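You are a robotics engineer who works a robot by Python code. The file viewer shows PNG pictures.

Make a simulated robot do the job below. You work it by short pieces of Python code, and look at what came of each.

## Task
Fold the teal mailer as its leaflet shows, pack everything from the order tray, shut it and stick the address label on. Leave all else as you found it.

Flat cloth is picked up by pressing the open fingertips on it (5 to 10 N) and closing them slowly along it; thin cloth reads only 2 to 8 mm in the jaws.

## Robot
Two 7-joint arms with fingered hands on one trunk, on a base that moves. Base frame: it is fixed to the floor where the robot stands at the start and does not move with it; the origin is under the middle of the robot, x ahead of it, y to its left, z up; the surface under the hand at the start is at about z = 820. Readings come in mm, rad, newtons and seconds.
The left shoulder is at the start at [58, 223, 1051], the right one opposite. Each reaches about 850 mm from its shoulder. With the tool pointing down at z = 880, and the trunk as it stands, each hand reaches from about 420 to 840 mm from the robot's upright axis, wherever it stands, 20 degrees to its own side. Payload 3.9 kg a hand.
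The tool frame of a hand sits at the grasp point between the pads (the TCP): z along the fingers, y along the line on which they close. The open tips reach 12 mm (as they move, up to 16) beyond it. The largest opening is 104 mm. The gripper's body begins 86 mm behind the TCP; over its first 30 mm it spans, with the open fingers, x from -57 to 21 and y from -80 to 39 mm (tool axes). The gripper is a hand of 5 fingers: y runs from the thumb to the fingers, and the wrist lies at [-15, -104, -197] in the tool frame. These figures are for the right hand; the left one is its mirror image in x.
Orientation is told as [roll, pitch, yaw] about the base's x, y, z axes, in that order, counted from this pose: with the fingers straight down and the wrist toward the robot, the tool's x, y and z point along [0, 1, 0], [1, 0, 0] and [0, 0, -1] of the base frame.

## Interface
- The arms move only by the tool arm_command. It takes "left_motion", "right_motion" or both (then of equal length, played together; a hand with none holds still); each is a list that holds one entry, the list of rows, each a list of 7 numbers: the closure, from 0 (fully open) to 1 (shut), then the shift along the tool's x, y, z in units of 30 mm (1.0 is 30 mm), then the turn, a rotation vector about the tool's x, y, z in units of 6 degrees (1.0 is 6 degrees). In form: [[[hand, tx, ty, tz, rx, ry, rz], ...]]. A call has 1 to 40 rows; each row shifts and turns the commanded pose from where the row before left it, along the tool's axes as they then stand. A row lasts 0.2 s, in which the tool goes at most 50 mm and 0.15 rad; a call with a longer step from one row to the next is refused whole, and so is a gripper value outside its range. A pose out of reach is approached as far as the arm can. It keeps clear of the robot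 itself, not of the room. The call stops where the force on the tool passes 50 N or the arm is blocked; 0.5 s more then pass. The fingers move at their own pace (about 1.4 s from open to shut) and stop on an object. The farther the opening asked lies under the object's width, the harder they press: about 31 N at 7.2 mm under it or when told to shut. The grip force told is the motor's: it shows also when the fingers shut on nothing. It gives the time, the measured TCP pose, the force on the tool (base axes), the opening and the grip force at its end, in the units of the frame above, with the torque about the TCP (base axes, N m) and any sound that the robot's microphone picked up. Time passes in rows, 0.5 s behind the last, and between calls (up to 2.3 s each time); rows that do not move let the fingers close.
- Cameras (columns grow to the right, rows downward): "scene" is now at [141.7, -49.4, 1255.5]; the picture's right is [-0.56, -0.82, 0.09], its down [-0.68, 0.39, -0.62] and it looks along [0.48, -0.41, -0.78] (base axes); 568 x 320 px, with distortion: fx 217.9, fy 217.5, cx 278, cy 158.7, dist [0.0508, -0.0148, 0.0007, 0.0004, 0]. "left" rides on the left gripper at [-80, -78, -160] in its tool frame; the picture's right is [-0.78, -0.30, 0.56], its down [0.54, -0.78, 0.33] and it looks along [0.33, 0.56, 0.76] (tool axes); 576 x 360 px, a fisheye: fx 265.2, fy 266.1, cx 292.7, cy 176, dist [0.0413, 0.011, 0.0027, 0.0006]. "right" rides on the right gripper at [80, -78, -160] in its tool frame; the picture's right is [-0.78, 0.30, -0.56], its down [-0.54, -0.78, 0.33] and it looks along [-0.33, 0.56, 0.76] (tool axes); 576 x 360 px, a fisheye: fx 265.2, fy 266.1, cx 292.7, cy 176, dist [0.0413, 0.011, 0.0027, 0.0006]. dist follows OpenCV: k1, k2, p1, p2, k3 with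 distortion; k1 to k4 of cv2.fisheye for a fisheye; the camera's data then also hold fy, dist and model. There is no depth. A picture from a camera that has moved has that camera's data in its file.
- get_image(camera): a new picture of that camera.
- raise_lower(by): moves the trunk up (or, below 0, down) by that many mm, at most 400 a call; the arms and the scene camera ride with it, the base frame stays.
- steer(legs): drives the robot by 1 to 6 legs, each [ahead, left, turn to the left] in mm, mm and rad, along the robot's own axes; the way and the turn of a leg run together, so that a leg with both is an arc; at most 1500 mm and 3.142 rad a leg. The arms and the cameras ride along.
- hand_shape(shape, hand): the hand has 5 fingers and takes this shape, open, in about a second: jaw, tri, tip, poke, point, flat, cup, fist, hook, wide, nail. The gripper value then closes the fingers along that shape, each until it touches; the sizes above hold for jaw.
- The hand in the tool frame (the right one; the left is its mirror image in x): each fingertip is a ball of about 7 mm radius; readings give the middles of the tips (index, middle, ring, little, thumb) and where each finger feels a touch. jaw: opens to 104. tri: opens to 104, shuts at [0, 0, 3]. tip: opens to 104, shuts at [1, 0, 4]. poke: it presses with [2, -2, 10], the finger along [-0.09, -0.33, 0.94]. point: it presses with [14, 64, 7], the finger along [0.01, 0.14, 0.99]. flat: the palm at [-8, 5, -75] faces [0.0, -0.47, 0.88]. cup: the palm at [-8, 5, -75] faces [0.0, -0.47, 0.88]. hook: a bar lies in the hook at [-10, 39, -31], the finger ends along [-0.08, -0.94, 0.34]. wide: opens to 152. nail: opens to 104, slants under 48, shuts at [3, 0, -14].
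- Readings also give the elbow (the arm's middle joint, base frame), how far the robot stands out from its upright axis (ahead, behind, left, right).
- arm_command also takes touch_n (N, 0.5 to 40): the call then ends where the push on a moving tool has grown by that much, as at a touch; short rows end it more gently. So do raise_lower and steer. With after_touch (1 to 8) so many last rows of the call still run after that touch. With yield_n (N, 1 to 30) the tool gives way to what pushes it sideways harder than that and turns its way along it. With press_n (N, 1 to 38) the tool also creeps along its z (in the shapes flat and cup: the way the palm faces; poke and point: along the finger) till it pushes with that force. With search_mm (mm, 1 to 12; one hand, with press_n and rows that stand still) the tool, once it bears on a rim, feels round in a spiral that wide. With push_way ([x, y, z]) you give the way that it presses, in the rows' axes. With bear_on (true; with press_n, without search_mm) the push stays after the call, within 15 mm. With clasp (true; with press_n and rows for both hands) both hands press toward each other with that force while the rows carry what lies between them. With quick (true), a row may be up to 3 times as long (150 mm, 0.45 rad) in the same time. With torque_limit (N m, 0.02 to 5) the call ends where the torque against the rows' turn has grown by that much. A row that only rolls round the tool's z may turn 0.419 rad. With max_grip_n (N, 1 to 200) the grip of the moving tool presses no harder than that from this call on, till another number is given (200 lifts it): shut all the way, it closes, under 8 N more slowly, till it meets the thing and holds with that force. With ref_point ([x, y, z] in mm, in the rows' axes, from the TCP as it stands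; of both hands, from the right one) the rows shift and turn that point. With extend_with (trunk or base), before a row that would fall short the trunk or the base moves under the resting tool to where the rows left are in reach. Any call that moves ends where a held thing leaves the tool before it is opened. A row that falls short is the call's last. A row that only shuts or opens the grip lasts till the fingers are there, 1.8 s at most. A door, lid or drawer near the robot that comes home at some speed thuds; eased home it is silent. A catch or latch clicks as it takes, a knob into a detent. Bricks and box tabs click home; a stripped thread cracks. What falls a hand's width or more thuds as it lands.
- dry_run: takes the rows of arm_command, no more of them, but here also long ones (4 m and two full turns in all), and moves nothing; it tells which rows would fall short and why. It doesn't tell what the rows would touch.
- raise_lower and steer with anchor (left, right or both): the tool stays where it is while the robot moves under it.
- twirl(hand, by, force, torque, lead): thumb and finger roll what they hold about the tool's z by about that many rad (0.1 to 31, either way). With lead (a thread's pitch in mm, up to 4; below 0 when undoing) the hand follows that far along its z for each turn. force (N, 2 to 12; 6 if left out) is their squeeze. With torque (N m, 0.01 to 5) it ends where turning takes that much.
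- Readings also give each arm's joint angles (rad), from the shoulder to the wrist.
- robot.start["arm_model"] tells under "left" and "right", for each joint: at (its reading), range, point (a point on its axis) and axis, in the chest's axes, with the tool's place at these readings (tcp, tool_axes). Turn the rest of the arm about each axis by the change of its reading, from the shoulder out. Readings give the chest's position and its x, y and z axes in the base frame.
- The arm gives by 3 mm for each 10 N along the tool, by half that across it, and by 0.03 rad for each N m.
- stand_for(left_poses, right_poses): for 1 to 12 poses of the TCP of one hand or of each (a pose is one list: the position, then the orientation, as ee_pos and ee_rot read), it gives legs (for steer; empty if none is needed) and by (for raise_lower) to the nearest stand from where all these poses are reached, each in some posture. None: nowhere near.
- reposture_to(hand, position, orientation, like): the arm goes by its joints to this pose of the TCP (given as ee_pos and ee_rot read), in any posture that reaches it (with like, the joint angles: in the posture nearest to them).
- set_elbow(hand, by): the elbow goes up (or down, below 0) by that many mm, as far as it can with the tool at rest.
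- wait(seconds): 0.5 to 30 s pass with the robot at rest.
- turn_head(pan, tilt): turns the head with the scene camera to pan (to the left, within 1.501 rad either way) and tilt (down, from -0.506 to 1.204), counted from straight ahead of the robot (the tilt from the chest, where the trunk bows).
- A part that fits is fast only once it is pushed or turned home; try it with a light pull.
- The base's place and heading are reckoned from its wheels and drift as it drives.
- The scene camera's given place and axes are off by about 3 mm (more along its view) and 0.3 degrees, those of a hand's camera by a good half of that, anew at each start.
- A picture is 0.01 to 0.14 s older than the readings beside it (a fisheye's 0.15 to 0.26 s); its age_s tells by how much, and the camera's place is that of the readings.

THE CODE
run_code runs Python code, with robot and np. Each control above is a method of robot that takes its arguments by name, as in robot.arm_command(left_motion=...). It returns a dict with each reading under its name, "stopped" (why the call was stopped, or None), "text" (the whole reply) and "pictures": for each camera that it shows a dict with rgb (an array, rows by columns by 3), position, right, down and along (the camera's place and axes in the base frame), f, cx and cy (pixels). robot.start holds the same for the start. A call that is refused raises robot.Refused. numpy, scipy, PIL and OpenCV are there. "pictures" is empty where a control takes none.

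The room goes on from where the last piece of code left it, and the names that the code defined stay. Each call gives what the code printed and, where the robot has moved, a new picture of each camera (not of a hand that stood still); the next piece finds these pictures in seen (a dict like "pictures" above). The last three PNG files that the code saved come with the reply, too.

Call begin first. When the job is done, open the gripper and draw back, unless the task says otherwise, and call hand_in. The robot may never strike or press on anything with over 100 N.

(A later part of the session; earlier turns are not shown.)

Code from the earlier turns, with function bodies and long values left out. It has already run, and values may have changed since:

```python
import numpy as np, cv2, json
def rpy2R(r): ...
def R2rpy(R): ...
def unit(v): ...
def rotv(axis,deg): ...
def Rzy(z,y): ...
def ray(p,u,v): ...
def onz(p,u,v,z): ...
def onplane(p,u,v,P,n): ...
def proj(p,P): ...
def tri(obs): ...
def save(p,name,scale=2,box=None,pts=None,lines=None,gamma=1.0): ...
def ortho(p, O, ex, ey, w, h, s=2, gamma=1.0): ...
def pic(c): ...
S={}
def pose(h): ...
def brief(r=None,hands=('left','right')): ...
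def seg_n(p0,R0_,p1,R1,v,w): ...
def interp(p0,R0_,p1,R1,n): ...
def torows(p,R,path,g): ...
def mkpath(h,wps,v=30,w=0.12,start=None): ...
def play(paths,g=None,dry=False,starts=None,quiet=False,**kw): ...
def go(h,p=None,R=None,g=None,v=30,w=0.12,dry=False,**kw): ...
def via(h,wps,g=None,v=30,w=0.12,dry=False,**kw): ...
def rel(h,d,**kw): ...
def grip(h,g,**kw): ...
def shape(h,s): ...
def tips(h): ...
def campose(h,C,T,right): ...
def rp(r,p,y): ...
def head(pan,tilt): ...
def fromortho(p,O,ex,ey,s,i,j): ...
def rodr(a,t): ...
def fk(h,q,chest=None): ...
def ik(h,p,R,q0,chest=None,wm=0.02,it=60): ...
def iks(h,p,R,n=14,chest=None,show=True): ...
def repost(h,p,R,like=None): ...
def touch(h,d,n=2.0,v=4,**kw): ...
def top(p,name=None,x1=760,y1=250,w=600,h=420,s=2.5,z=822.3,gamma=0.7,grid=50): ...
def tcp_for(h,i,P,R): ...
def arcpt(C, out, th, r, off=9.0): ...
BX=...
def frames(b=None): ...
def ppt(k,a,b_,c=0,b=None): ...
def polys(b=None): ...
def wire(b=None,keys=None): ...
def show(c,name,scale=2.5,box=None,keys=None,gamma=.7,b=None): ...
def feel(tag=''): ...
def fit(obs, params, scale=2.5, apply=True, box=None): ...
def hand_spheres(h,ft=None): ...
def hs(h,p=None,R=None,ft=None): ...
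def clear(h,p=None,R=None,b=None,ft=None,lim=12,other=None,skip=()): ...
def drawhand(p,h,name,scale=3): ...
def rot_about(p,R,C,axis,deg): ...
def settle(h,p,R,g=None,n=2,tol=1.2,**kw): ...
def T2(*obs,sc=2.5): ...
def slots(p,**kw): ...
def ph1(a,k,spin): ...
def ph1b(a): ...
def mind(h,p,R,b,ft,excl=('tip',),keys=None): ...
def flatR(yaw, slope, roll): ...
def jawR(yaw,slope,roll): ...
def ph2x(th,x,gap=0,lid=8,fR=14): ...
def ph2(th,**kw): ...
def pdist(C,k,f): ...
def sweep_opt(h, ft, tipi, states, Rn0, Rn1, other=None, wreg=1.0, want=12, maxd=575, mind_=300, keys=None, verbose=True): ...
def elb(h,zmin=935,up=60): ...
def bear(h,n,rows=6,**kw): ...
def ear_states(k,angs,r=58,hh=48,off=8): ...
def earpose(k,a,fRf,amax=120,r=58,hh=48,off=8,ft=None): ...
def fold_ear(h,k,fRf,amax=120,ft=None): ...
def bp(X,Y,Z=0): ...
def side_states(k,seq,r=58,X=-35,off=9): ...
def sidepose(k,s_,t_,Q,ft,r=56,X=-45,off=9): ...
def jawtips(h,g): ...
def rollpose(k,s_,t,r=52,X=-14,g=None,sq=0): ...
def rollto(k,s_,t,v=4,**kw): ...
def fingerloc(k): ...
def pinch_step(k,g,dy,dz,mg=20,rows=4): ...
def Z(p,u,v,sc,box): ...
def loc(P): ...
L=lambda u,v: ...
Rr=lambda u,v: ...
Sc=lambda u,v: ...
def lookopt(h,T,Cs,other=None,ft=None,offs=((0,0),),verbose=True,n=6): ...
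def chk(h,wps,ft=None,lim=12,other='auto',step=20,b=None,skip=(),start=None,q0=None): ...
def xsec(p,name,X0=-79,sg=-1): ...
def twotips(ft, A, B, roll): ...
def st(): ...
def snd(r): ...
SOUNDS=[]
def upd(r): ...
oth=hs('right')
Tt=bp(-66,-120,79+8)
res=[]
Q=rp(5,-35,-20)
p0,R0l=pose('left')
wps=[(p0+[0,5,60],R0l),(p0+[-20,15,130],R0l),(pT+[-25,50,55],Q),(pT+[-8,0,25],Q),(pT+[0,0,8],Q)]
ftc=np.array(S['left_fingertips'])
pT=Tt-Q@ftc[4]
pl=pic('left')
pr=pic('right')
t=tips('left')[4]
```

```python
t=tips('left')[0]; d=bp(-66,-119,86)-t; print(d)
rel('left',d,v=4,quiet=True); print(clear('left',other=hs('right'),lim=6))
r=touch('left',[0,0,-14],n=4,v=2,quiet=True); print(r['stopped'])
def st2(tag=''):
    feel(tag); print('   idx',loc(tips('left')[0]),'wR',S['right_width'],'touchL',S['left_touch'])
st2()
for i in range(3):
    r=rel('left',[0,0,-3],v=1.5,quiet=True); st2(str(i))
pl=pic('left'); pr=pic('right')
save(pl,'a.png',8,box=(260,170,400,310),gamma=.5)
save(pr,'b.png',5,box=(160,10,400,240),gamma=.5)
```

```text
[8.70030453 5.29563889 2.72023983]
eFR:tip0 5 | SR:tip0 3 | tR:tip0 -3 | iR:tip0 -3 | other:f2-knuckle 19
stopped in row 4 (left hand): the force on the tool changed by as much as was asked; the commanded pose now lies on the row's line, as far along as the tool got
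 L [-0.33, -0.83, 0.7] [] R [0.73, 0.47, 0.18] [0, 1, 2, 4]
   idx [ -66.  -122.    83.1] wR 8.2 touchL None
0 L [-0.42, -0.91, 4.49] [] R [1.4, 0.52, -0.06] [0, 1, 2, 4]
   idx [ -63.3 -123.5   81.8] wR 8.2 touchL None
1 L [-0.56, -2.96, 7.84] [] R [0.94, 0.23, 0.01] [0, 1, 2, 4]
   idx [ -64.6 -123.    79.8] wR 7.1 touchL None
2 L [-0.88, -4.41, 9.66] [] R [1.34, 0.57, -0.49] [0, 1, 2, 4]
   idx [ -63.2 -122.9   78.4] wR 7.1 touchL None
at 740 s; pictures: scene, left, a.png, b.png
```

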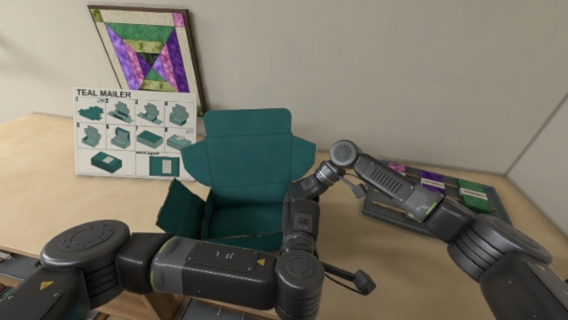

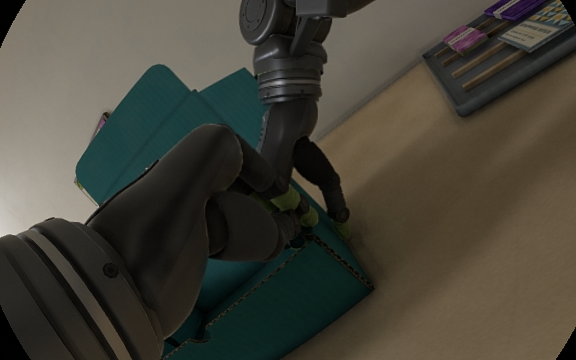

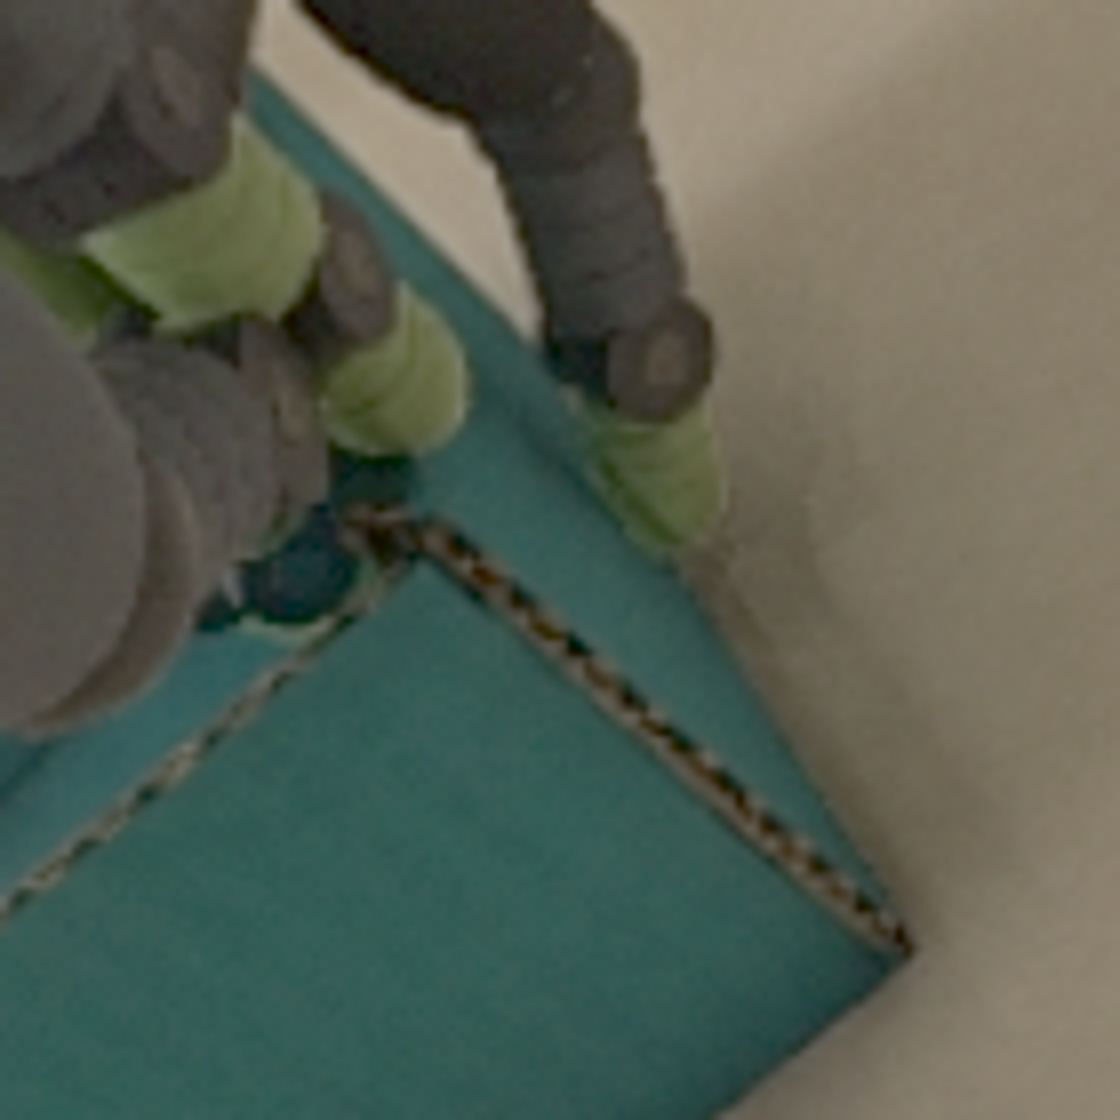

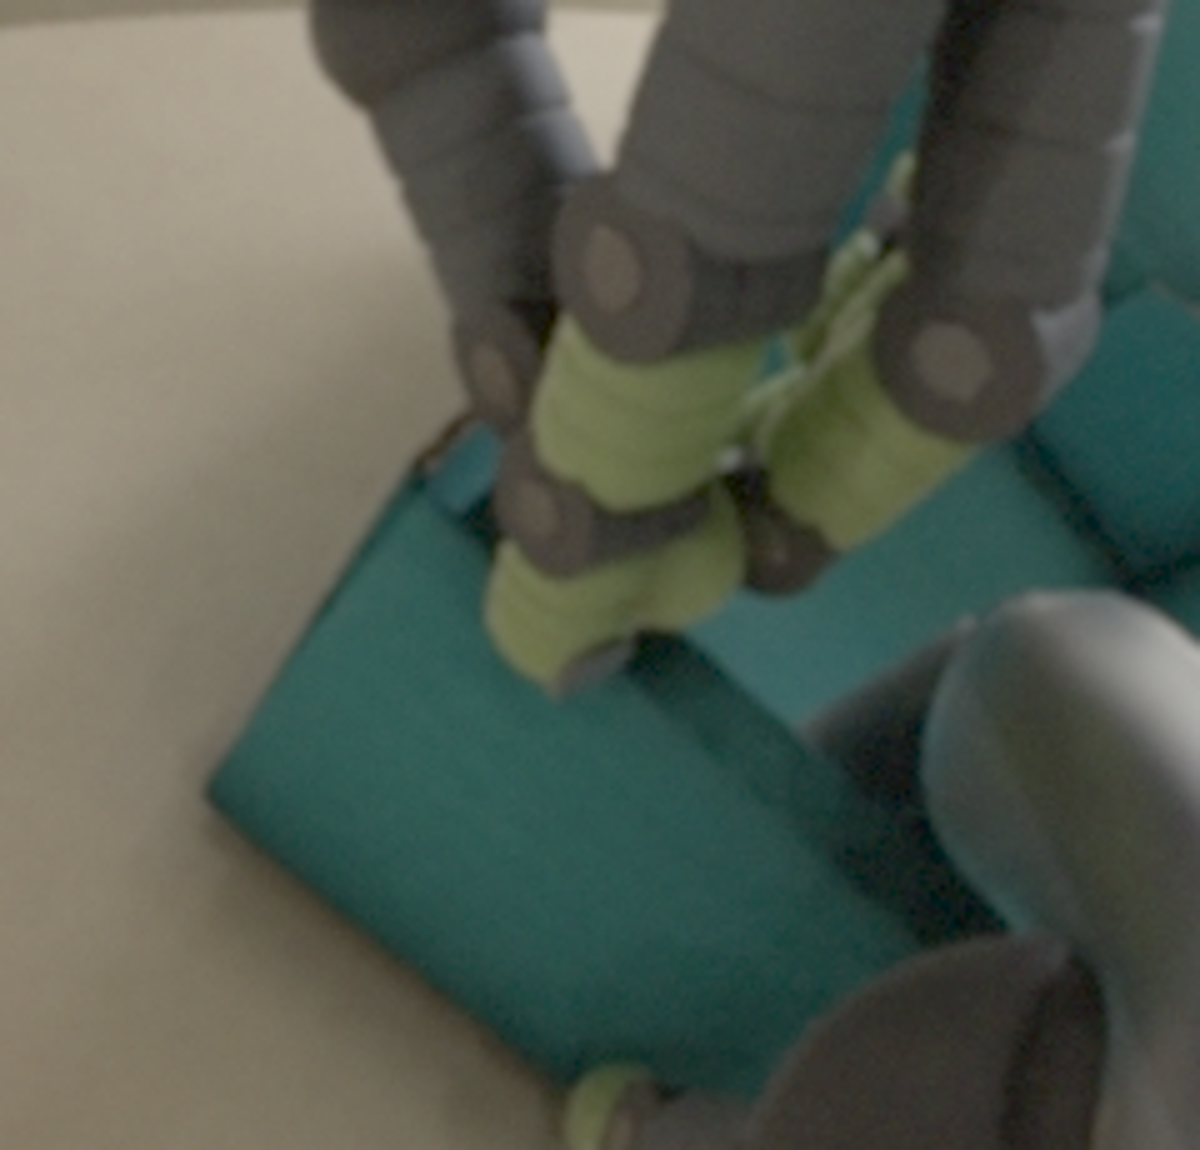

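```python
rel('left',[0,0,14],v=4,quiet=True); feel(); t=tips('left')[0]; print(loc(t))
d=bp(-64,-116.5,87)-t; rel('left',d,v=3,quiet=True); feel(); print(loc(tips('left')[0]))
r=pinch_step('R',1.0,0,0,mg=8,rows=2)
r=touch('left',[0,0,-10],n=4,v=2,quiet=True); st2()
for i in range(4):
    r=rel('left',[0,0,-3.5],v=1.5,quiet=True); st2(str(i))
pl=pic('left'); pr=pic('right')
save(pl,'a.png',8,box=(260,170,400,310),gamma=.5)
save(pr,'b.png',5,box=(160,10,400,240),gamma=.5)
```

```text
L [0.41, -0.19, -0.04] [] R [-0.28, -0.19, 0.12] [0, 1, 2, 4]
[ -64.  -122.    88.9]
 L [-0.2, 0.51, 0.51] [] R [0.38, -0.25, -0.22] [0, 1, 2, 4]
[ -63.4 -114.8   85.7]
g1.00 w7.8 grip 8.6 L [0.22, 0.08, 0.24] [] R [-0.33, 0.36, -0.39] [0, 1, 2, 4]
     [(13.9, 11.8), (12.6, 12.9), (-7.2, 13.3)]
 L [0.15, -0.11, 2.41] [] R [-0.49, 0.49, -0.09] [0, 1, 2, 4]
   idx [ -64.7 -116.5   83.9] wR 7.7 touchL None
0 L [-0.52, -0.85, 6.64] [] R [-0.41, 0.68, -0.09] [0, 1, 2, 4]
   idx [ -63.9 -117.1   82.9] wR 7.7 touchL None
1 L [-0.8, -1.57, 11.02] [] R [0.3, 0.73, -0.33] [0, 1, 2, 4]
   idx [ -62.9 -115.5   82.9] wR 7.7 touchL None
2 L [-1.53, -1.25, 15.03] [0] R [0.61, 0.31, 0.29] [0, 1, 2, 4]
   idx [ -64.3 -117.5   82.5] wR 7.4 touchL [[-4.0, 1.8, 0.9], None, None, None, None]
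3 L [-1.37, -1.67, 19.16] [0] R [1.24, 0.82, -0.22] [0, 1, 2, 4]
   idx [ -65.2 -117.4   80.4] wR 7.4 touchL [[-5.4, 1.9, 2.6], None, None, None, None]
at 758 s; pictures: scene, left, a.png, b.png
```

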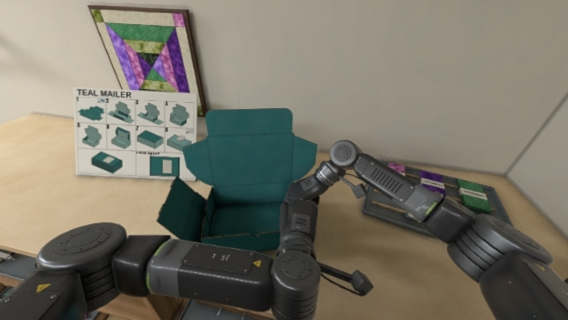

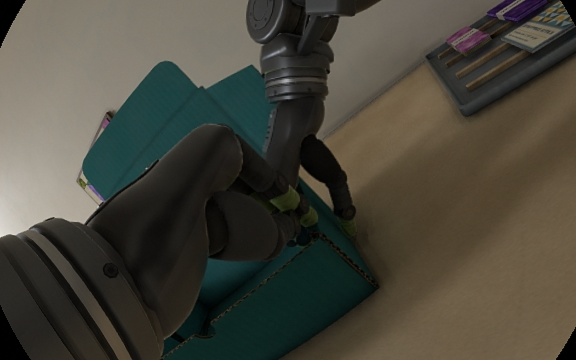

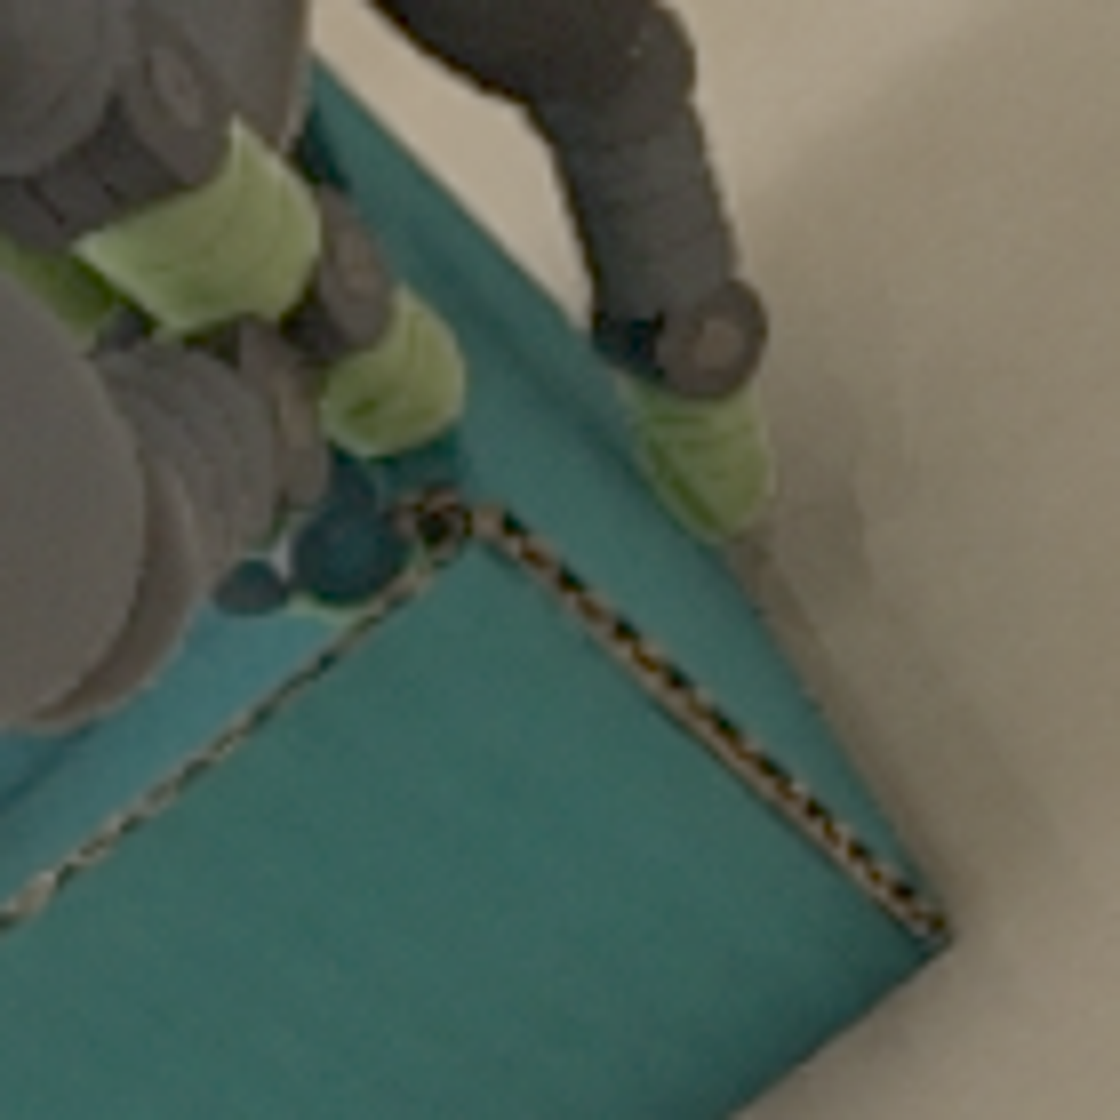

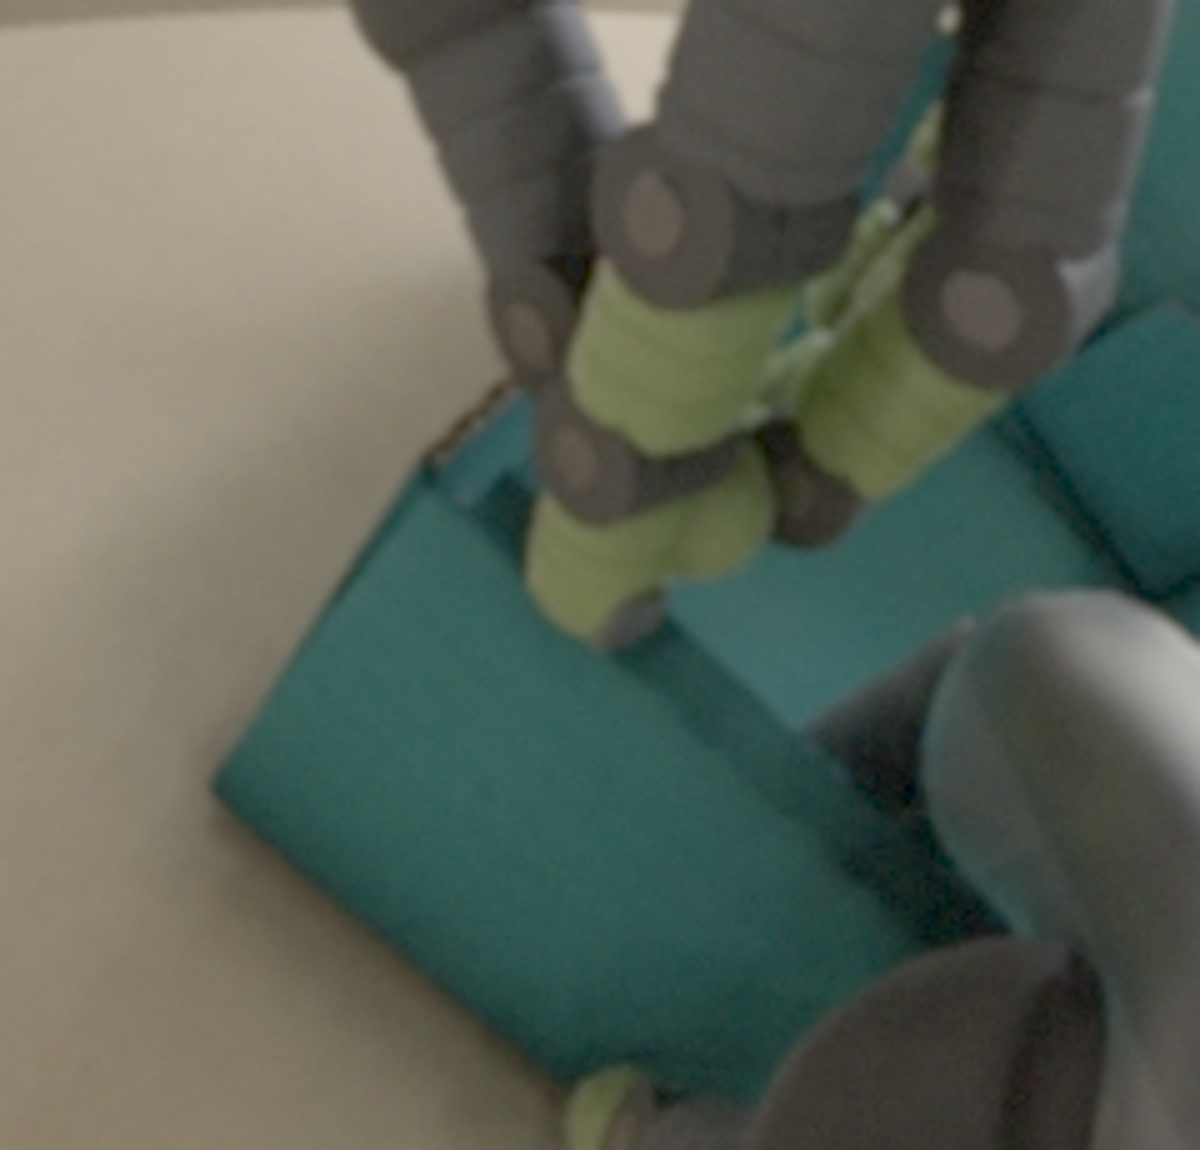

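```python
for i in range(4):
    r=rel('left',[0,0,-3],v=1.5,quiet=True); st2(str(i))
    if SOUNDS or r['stopped'] or S['left_mean force'][2]>31: break
pl=pic('left'); pr=pic('right')
save(pl,'a.png',16,box=(290,205,350,265),gamma=.5)
save(pr,'b.png',5,box=(160,10,400,240),gamma=.5)
```

```text
0 L [-0.46, -2.3, 22.15] [0] R [1.43, 1.06, 0.03] [0, 1, 2, 4]
   idx [ -64.9 -119.6   80. ] wR 7.0 touchL [[-5.0, 1.8, 3.4], None, None, None, None]
1 L [-2.11, -4.63, 18.12] [] R [1.3, 2.1, -0.1] [0, 1, 2, 4]
   idx [ -65.9 -120.8   74.5] wR 7.0 touchL None
2 L [-4.31, -5.83, 17.29] [0] R [1.08, 2.45, 0.4] [0, 1, 2, 4]
   idx [ -66.2 -121.2   72.1] wR 7.0 touchL [[-2.4, 4.8, -0.4], None, None, None, None]
3 L [-1.56, -3.19, 9.68] [0, 1] R [1.8, 1.96, -0.01] [0, 1, 4]
   idx [ -67.6 -116.1   63.7] wR 6.9 touchL [[-2.7, -1.0, 2.8], [7.9, 4.9, -2.2], None, None, None]
at 766 s; pictures: scene, left, a.png, b.png
```

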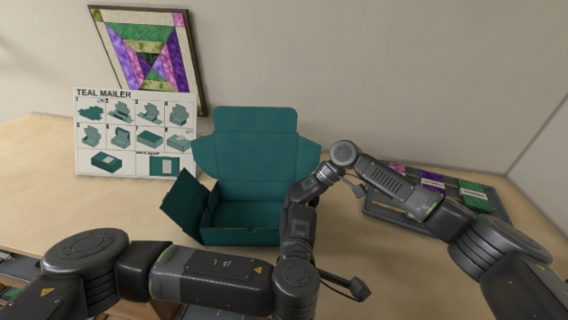

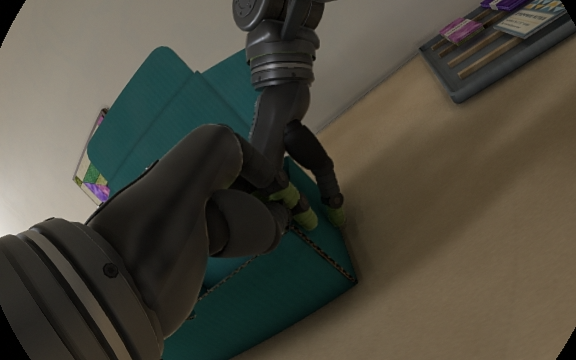

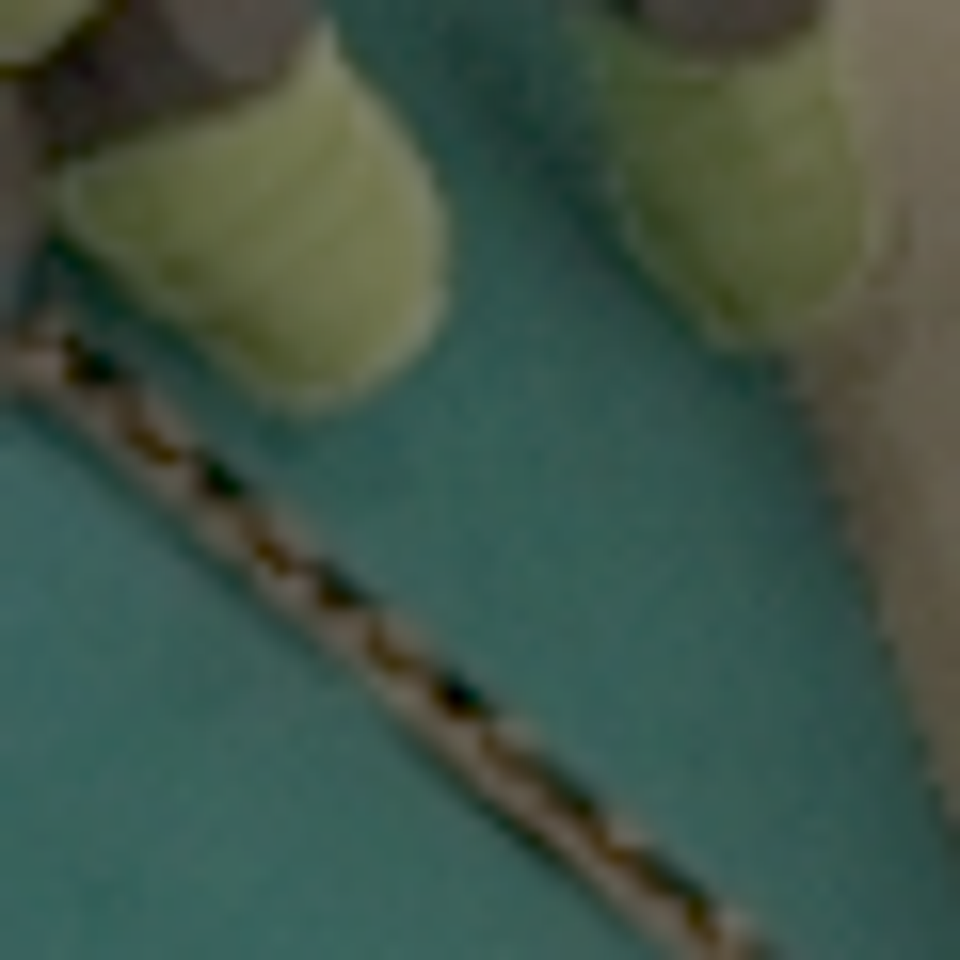

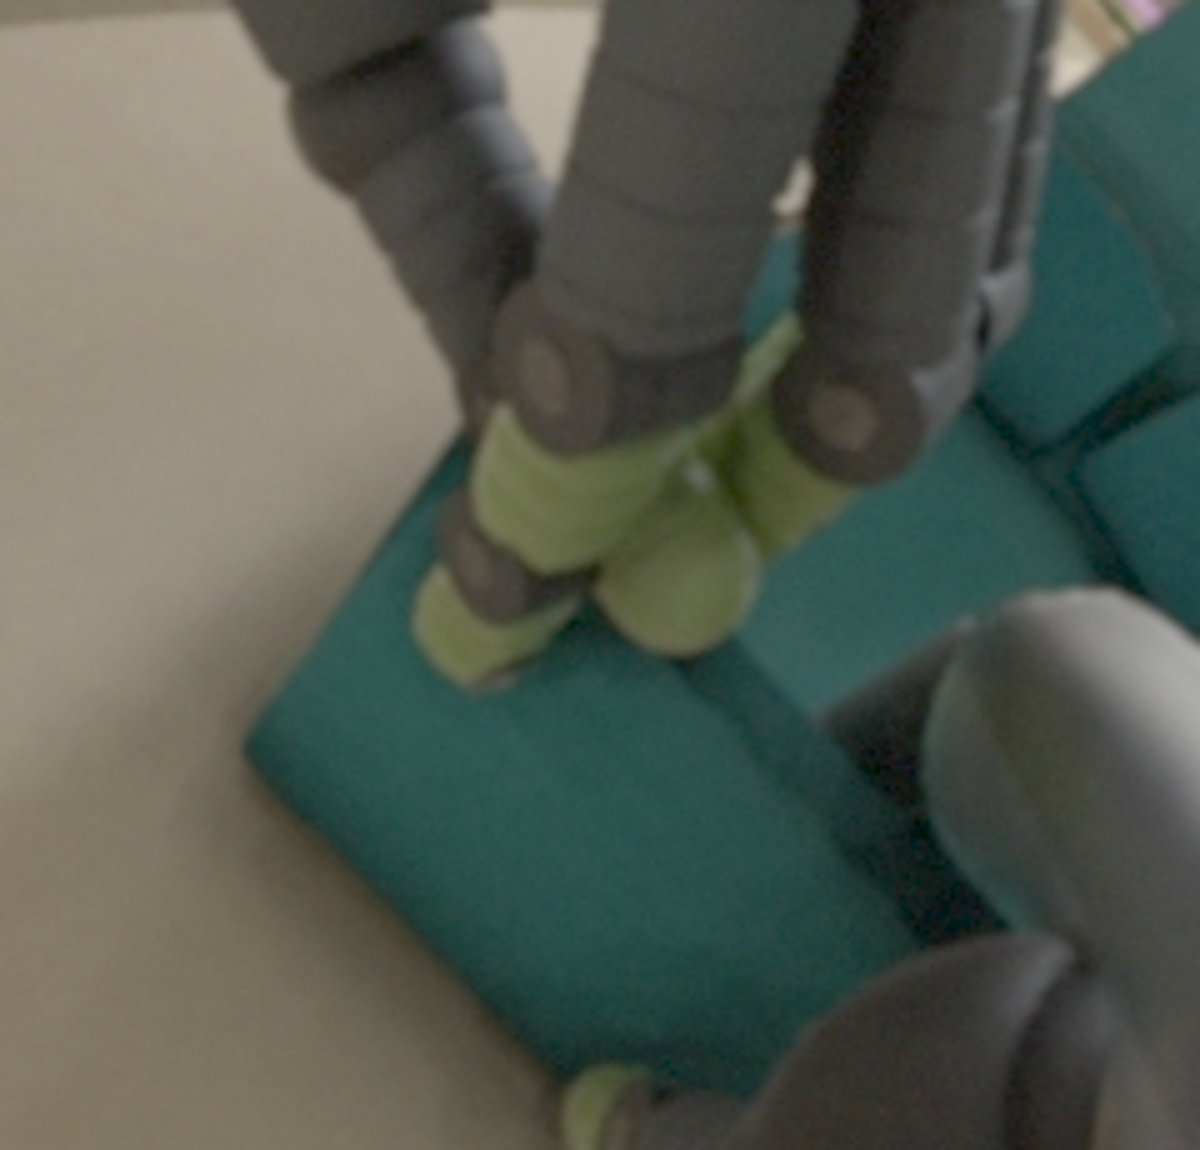

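```python
print([k for k in S if not k.startswith(('left_','right_','stopped'))])
rel('left',[-4,0,40],v=6,quiet=True); grip('left',0.8,quiet=True); feel()
r=pinch_step('R',1.0,0,0,mg=15,rows=3)
pl=pic('left'); save(pl,'a.png',6,box=(240,150,420,330),gamma=.5)
r=pinch_step('R',0.82,0,0,mg=15,rows=3); print(S['right_touch'])
pl=pic('left'); save(pl,'b.png',6,box=(240,150,420,330),gamma=.5)
```

```text
['clock', 'trunk travel left (down, up)', 'robot x, y, heading', 'stands out', 'chest position', 'chest axes', 'head pan, tilt', "left joints allow a turn about the tool's z of", "right joints allow a turn about the tool's z of", 'right hand out of reach, approached as far as the arm can']
 L [2.88, -2.43, 7.71] [4] R [-1.61, 1.31, 0.24] [0, 1, 4]
g1.00 w8.9 grip 15.1 L [4.19, -3.62, 11.6] [4] R [-1.84, 1.1, 1.67] [0, 1, 2, 4]
     [(14.9, 13.3), (12.0, 14.9), (-6.9, 14.3)]
g0.82 w16.7 grip 0.1 L [1.5, -1.49, 10.84] [4] R [-0.31, 1.33, -0.21] [0]
     [(17.1, 12.8), (15.6, 14.3), (-10.2, 13.2)]
[[8.1, 11.1, 3.3], None, None, None, None]
at 776 s; pictures: scene, right, left, a.png, b.png
```

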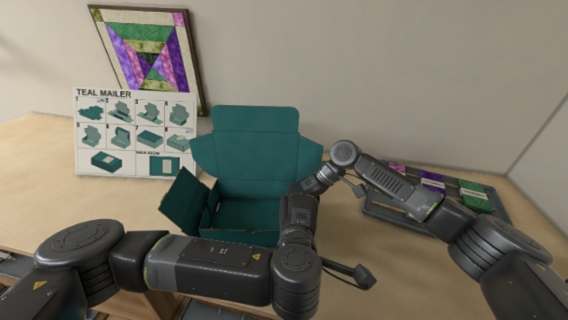

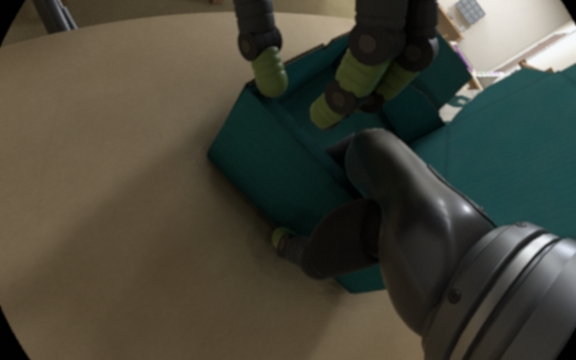

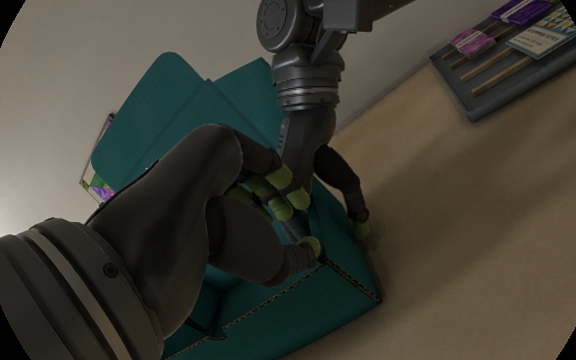

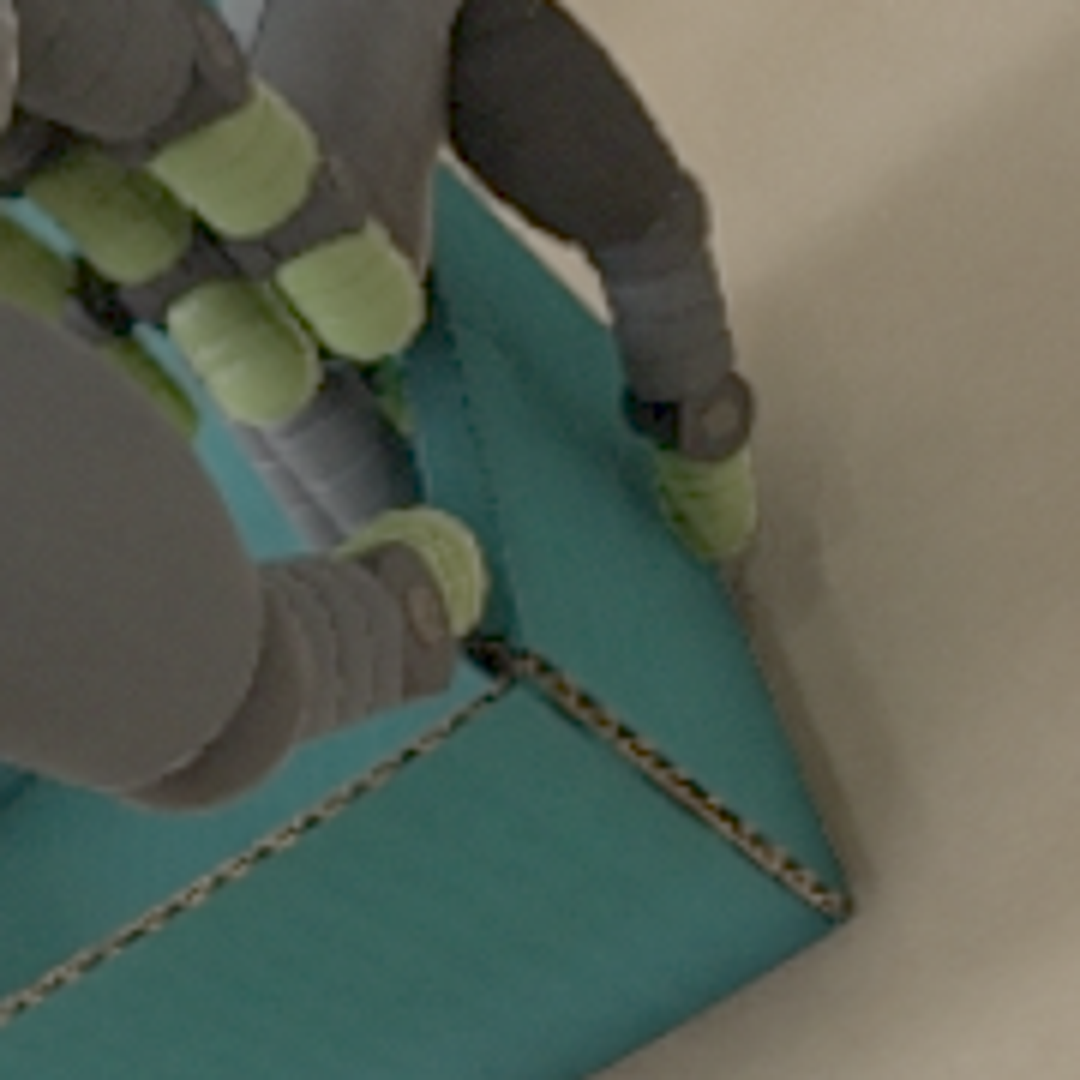

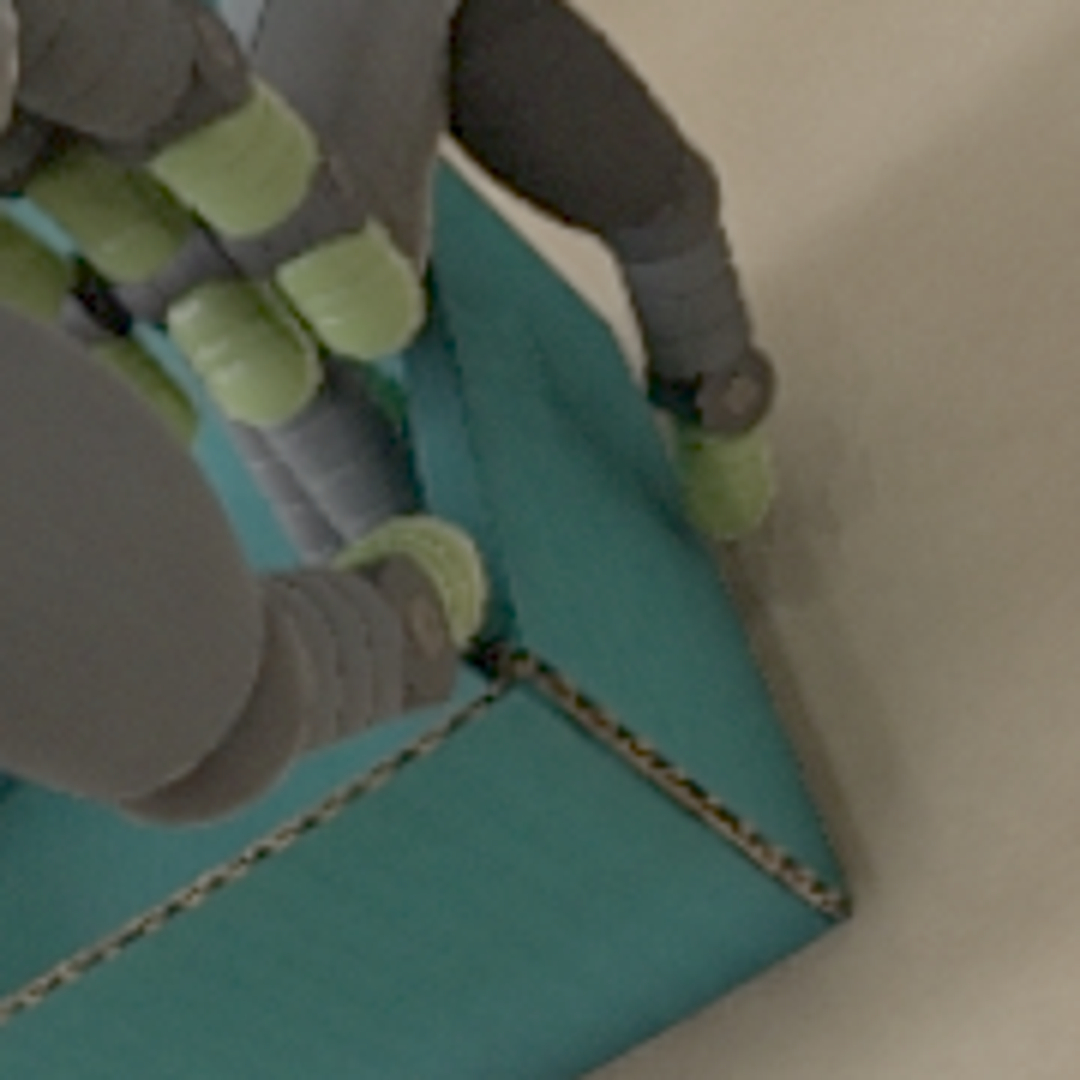

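```python
def st3(tag=''):
    feel(tag); print('   thumb',loc(tips('left')[4]),'wR',S['right_width'],'gR',S['right_grasp_force'],'touchL',S['left_touch'] and S['left_touch'][4])
r=pinch_step('R',1.0,0,0,mg=10,rows=3); st3()
for i in range(4):
    fy=S['left_mean force'][1]
    r=rel('left',[0,-0.12*fy,-3],v=1.5,quiet=True); st3(str(i))
    F=S['left_mean force']
    if SOUNDS or r['stopped'] or F[2]>27 or abs(F[1])>0.4*F[2]: break
pl=pic('left'); save(pl,'a.png',12,box=(280,215,360,295),gamma=.5)
pr=pic('right'); save(pr,'b.png',5,box=(180,30,400,260),gamma=.5)
```

```text
g1.00 w6.5 grip 7.4 L [1.66, -1.16, 9.42] [4] R [0.36, 1.24, 0.57] [0, 1, 2, 4]
     [(15.5, 12.3), (11.9, 13.1), (-6.2, 12.5)]
 L [1.97, -1.13, 9.41] [4] R [0.22, 0.87, -0.3] [0, 1, 2, 4]
   thumb [ -78.3 -101.8   86.4] wR 6.5 gR 6.5 touchL [-0.1, -19.5, 12.3]
0 L [-0.56, -1.52, 3.05] [4] R [-0.25, 0.99, -0.31] [0, 1, 2, 4]
   thumb [ -83.  -101.    85.4] wR 6.3 gR 7.5 touchL [1.0, -23.8, 12.1]
at 780 s; pictures: scene, right, a.png, b.png
```

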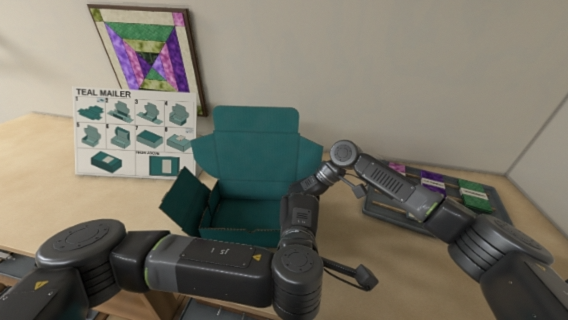

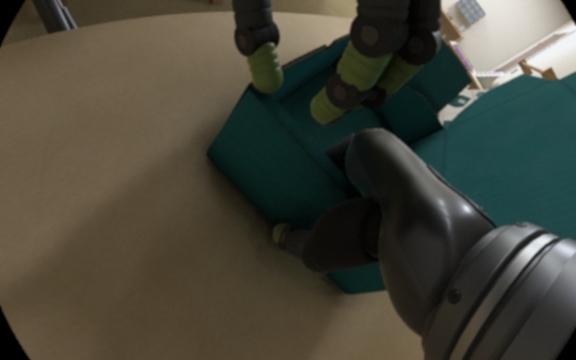

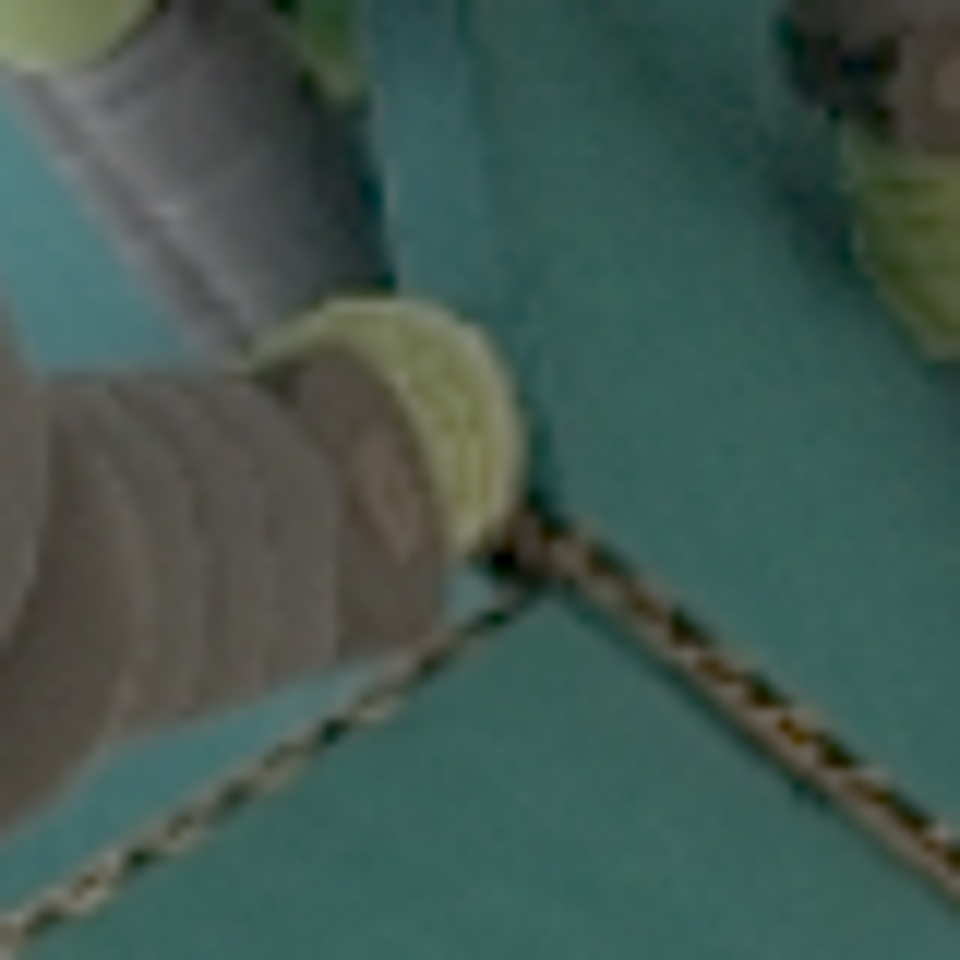

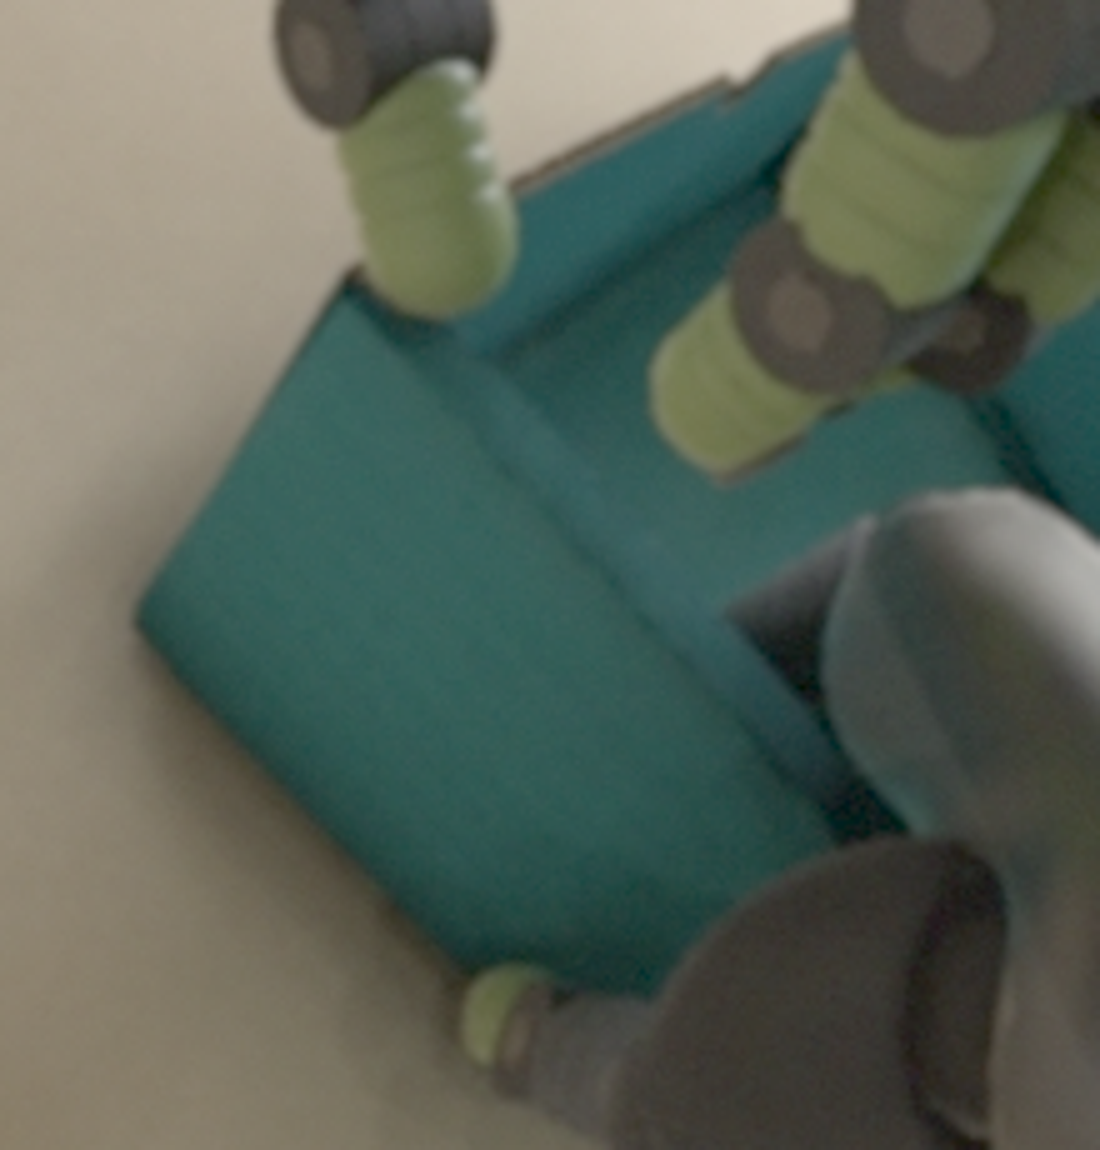

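```python
rel('left',[-5,10,45],v=10,quiet=True)
pl=pic('left'); pr=pic('right')
fit([(pr,'floor',(-82.5,-126),[((208+.5)*2.5,(154.5+.5)*2.5)]),(pr,'floor',(82.5,-126),[(346*2.5,293*2.5)])],['x','y','yaw'])
Rl=rp(0,0,-85)
wps=[(bp(-60,0,175),rp(5,-20,-35)),(bp(-22,30,150),Rl),(bp(-15,15,30),Rl)]
chk('left',wps,ft=jawtips('left',.55))
show('scene','a.png',6,box=(130,90,350,290))
```

```text
{'x': 606.0, 'y': -42.7, 'yaw': -9.4} res px [-0.0, -0.0, 0.0, 0.0]
n 21 ik worst 0.0 margin 0.37 elbow zmin 1023 end elbow [ 393.  300. 1023.]
at 782 s; pictures: scene, left, a.png
```

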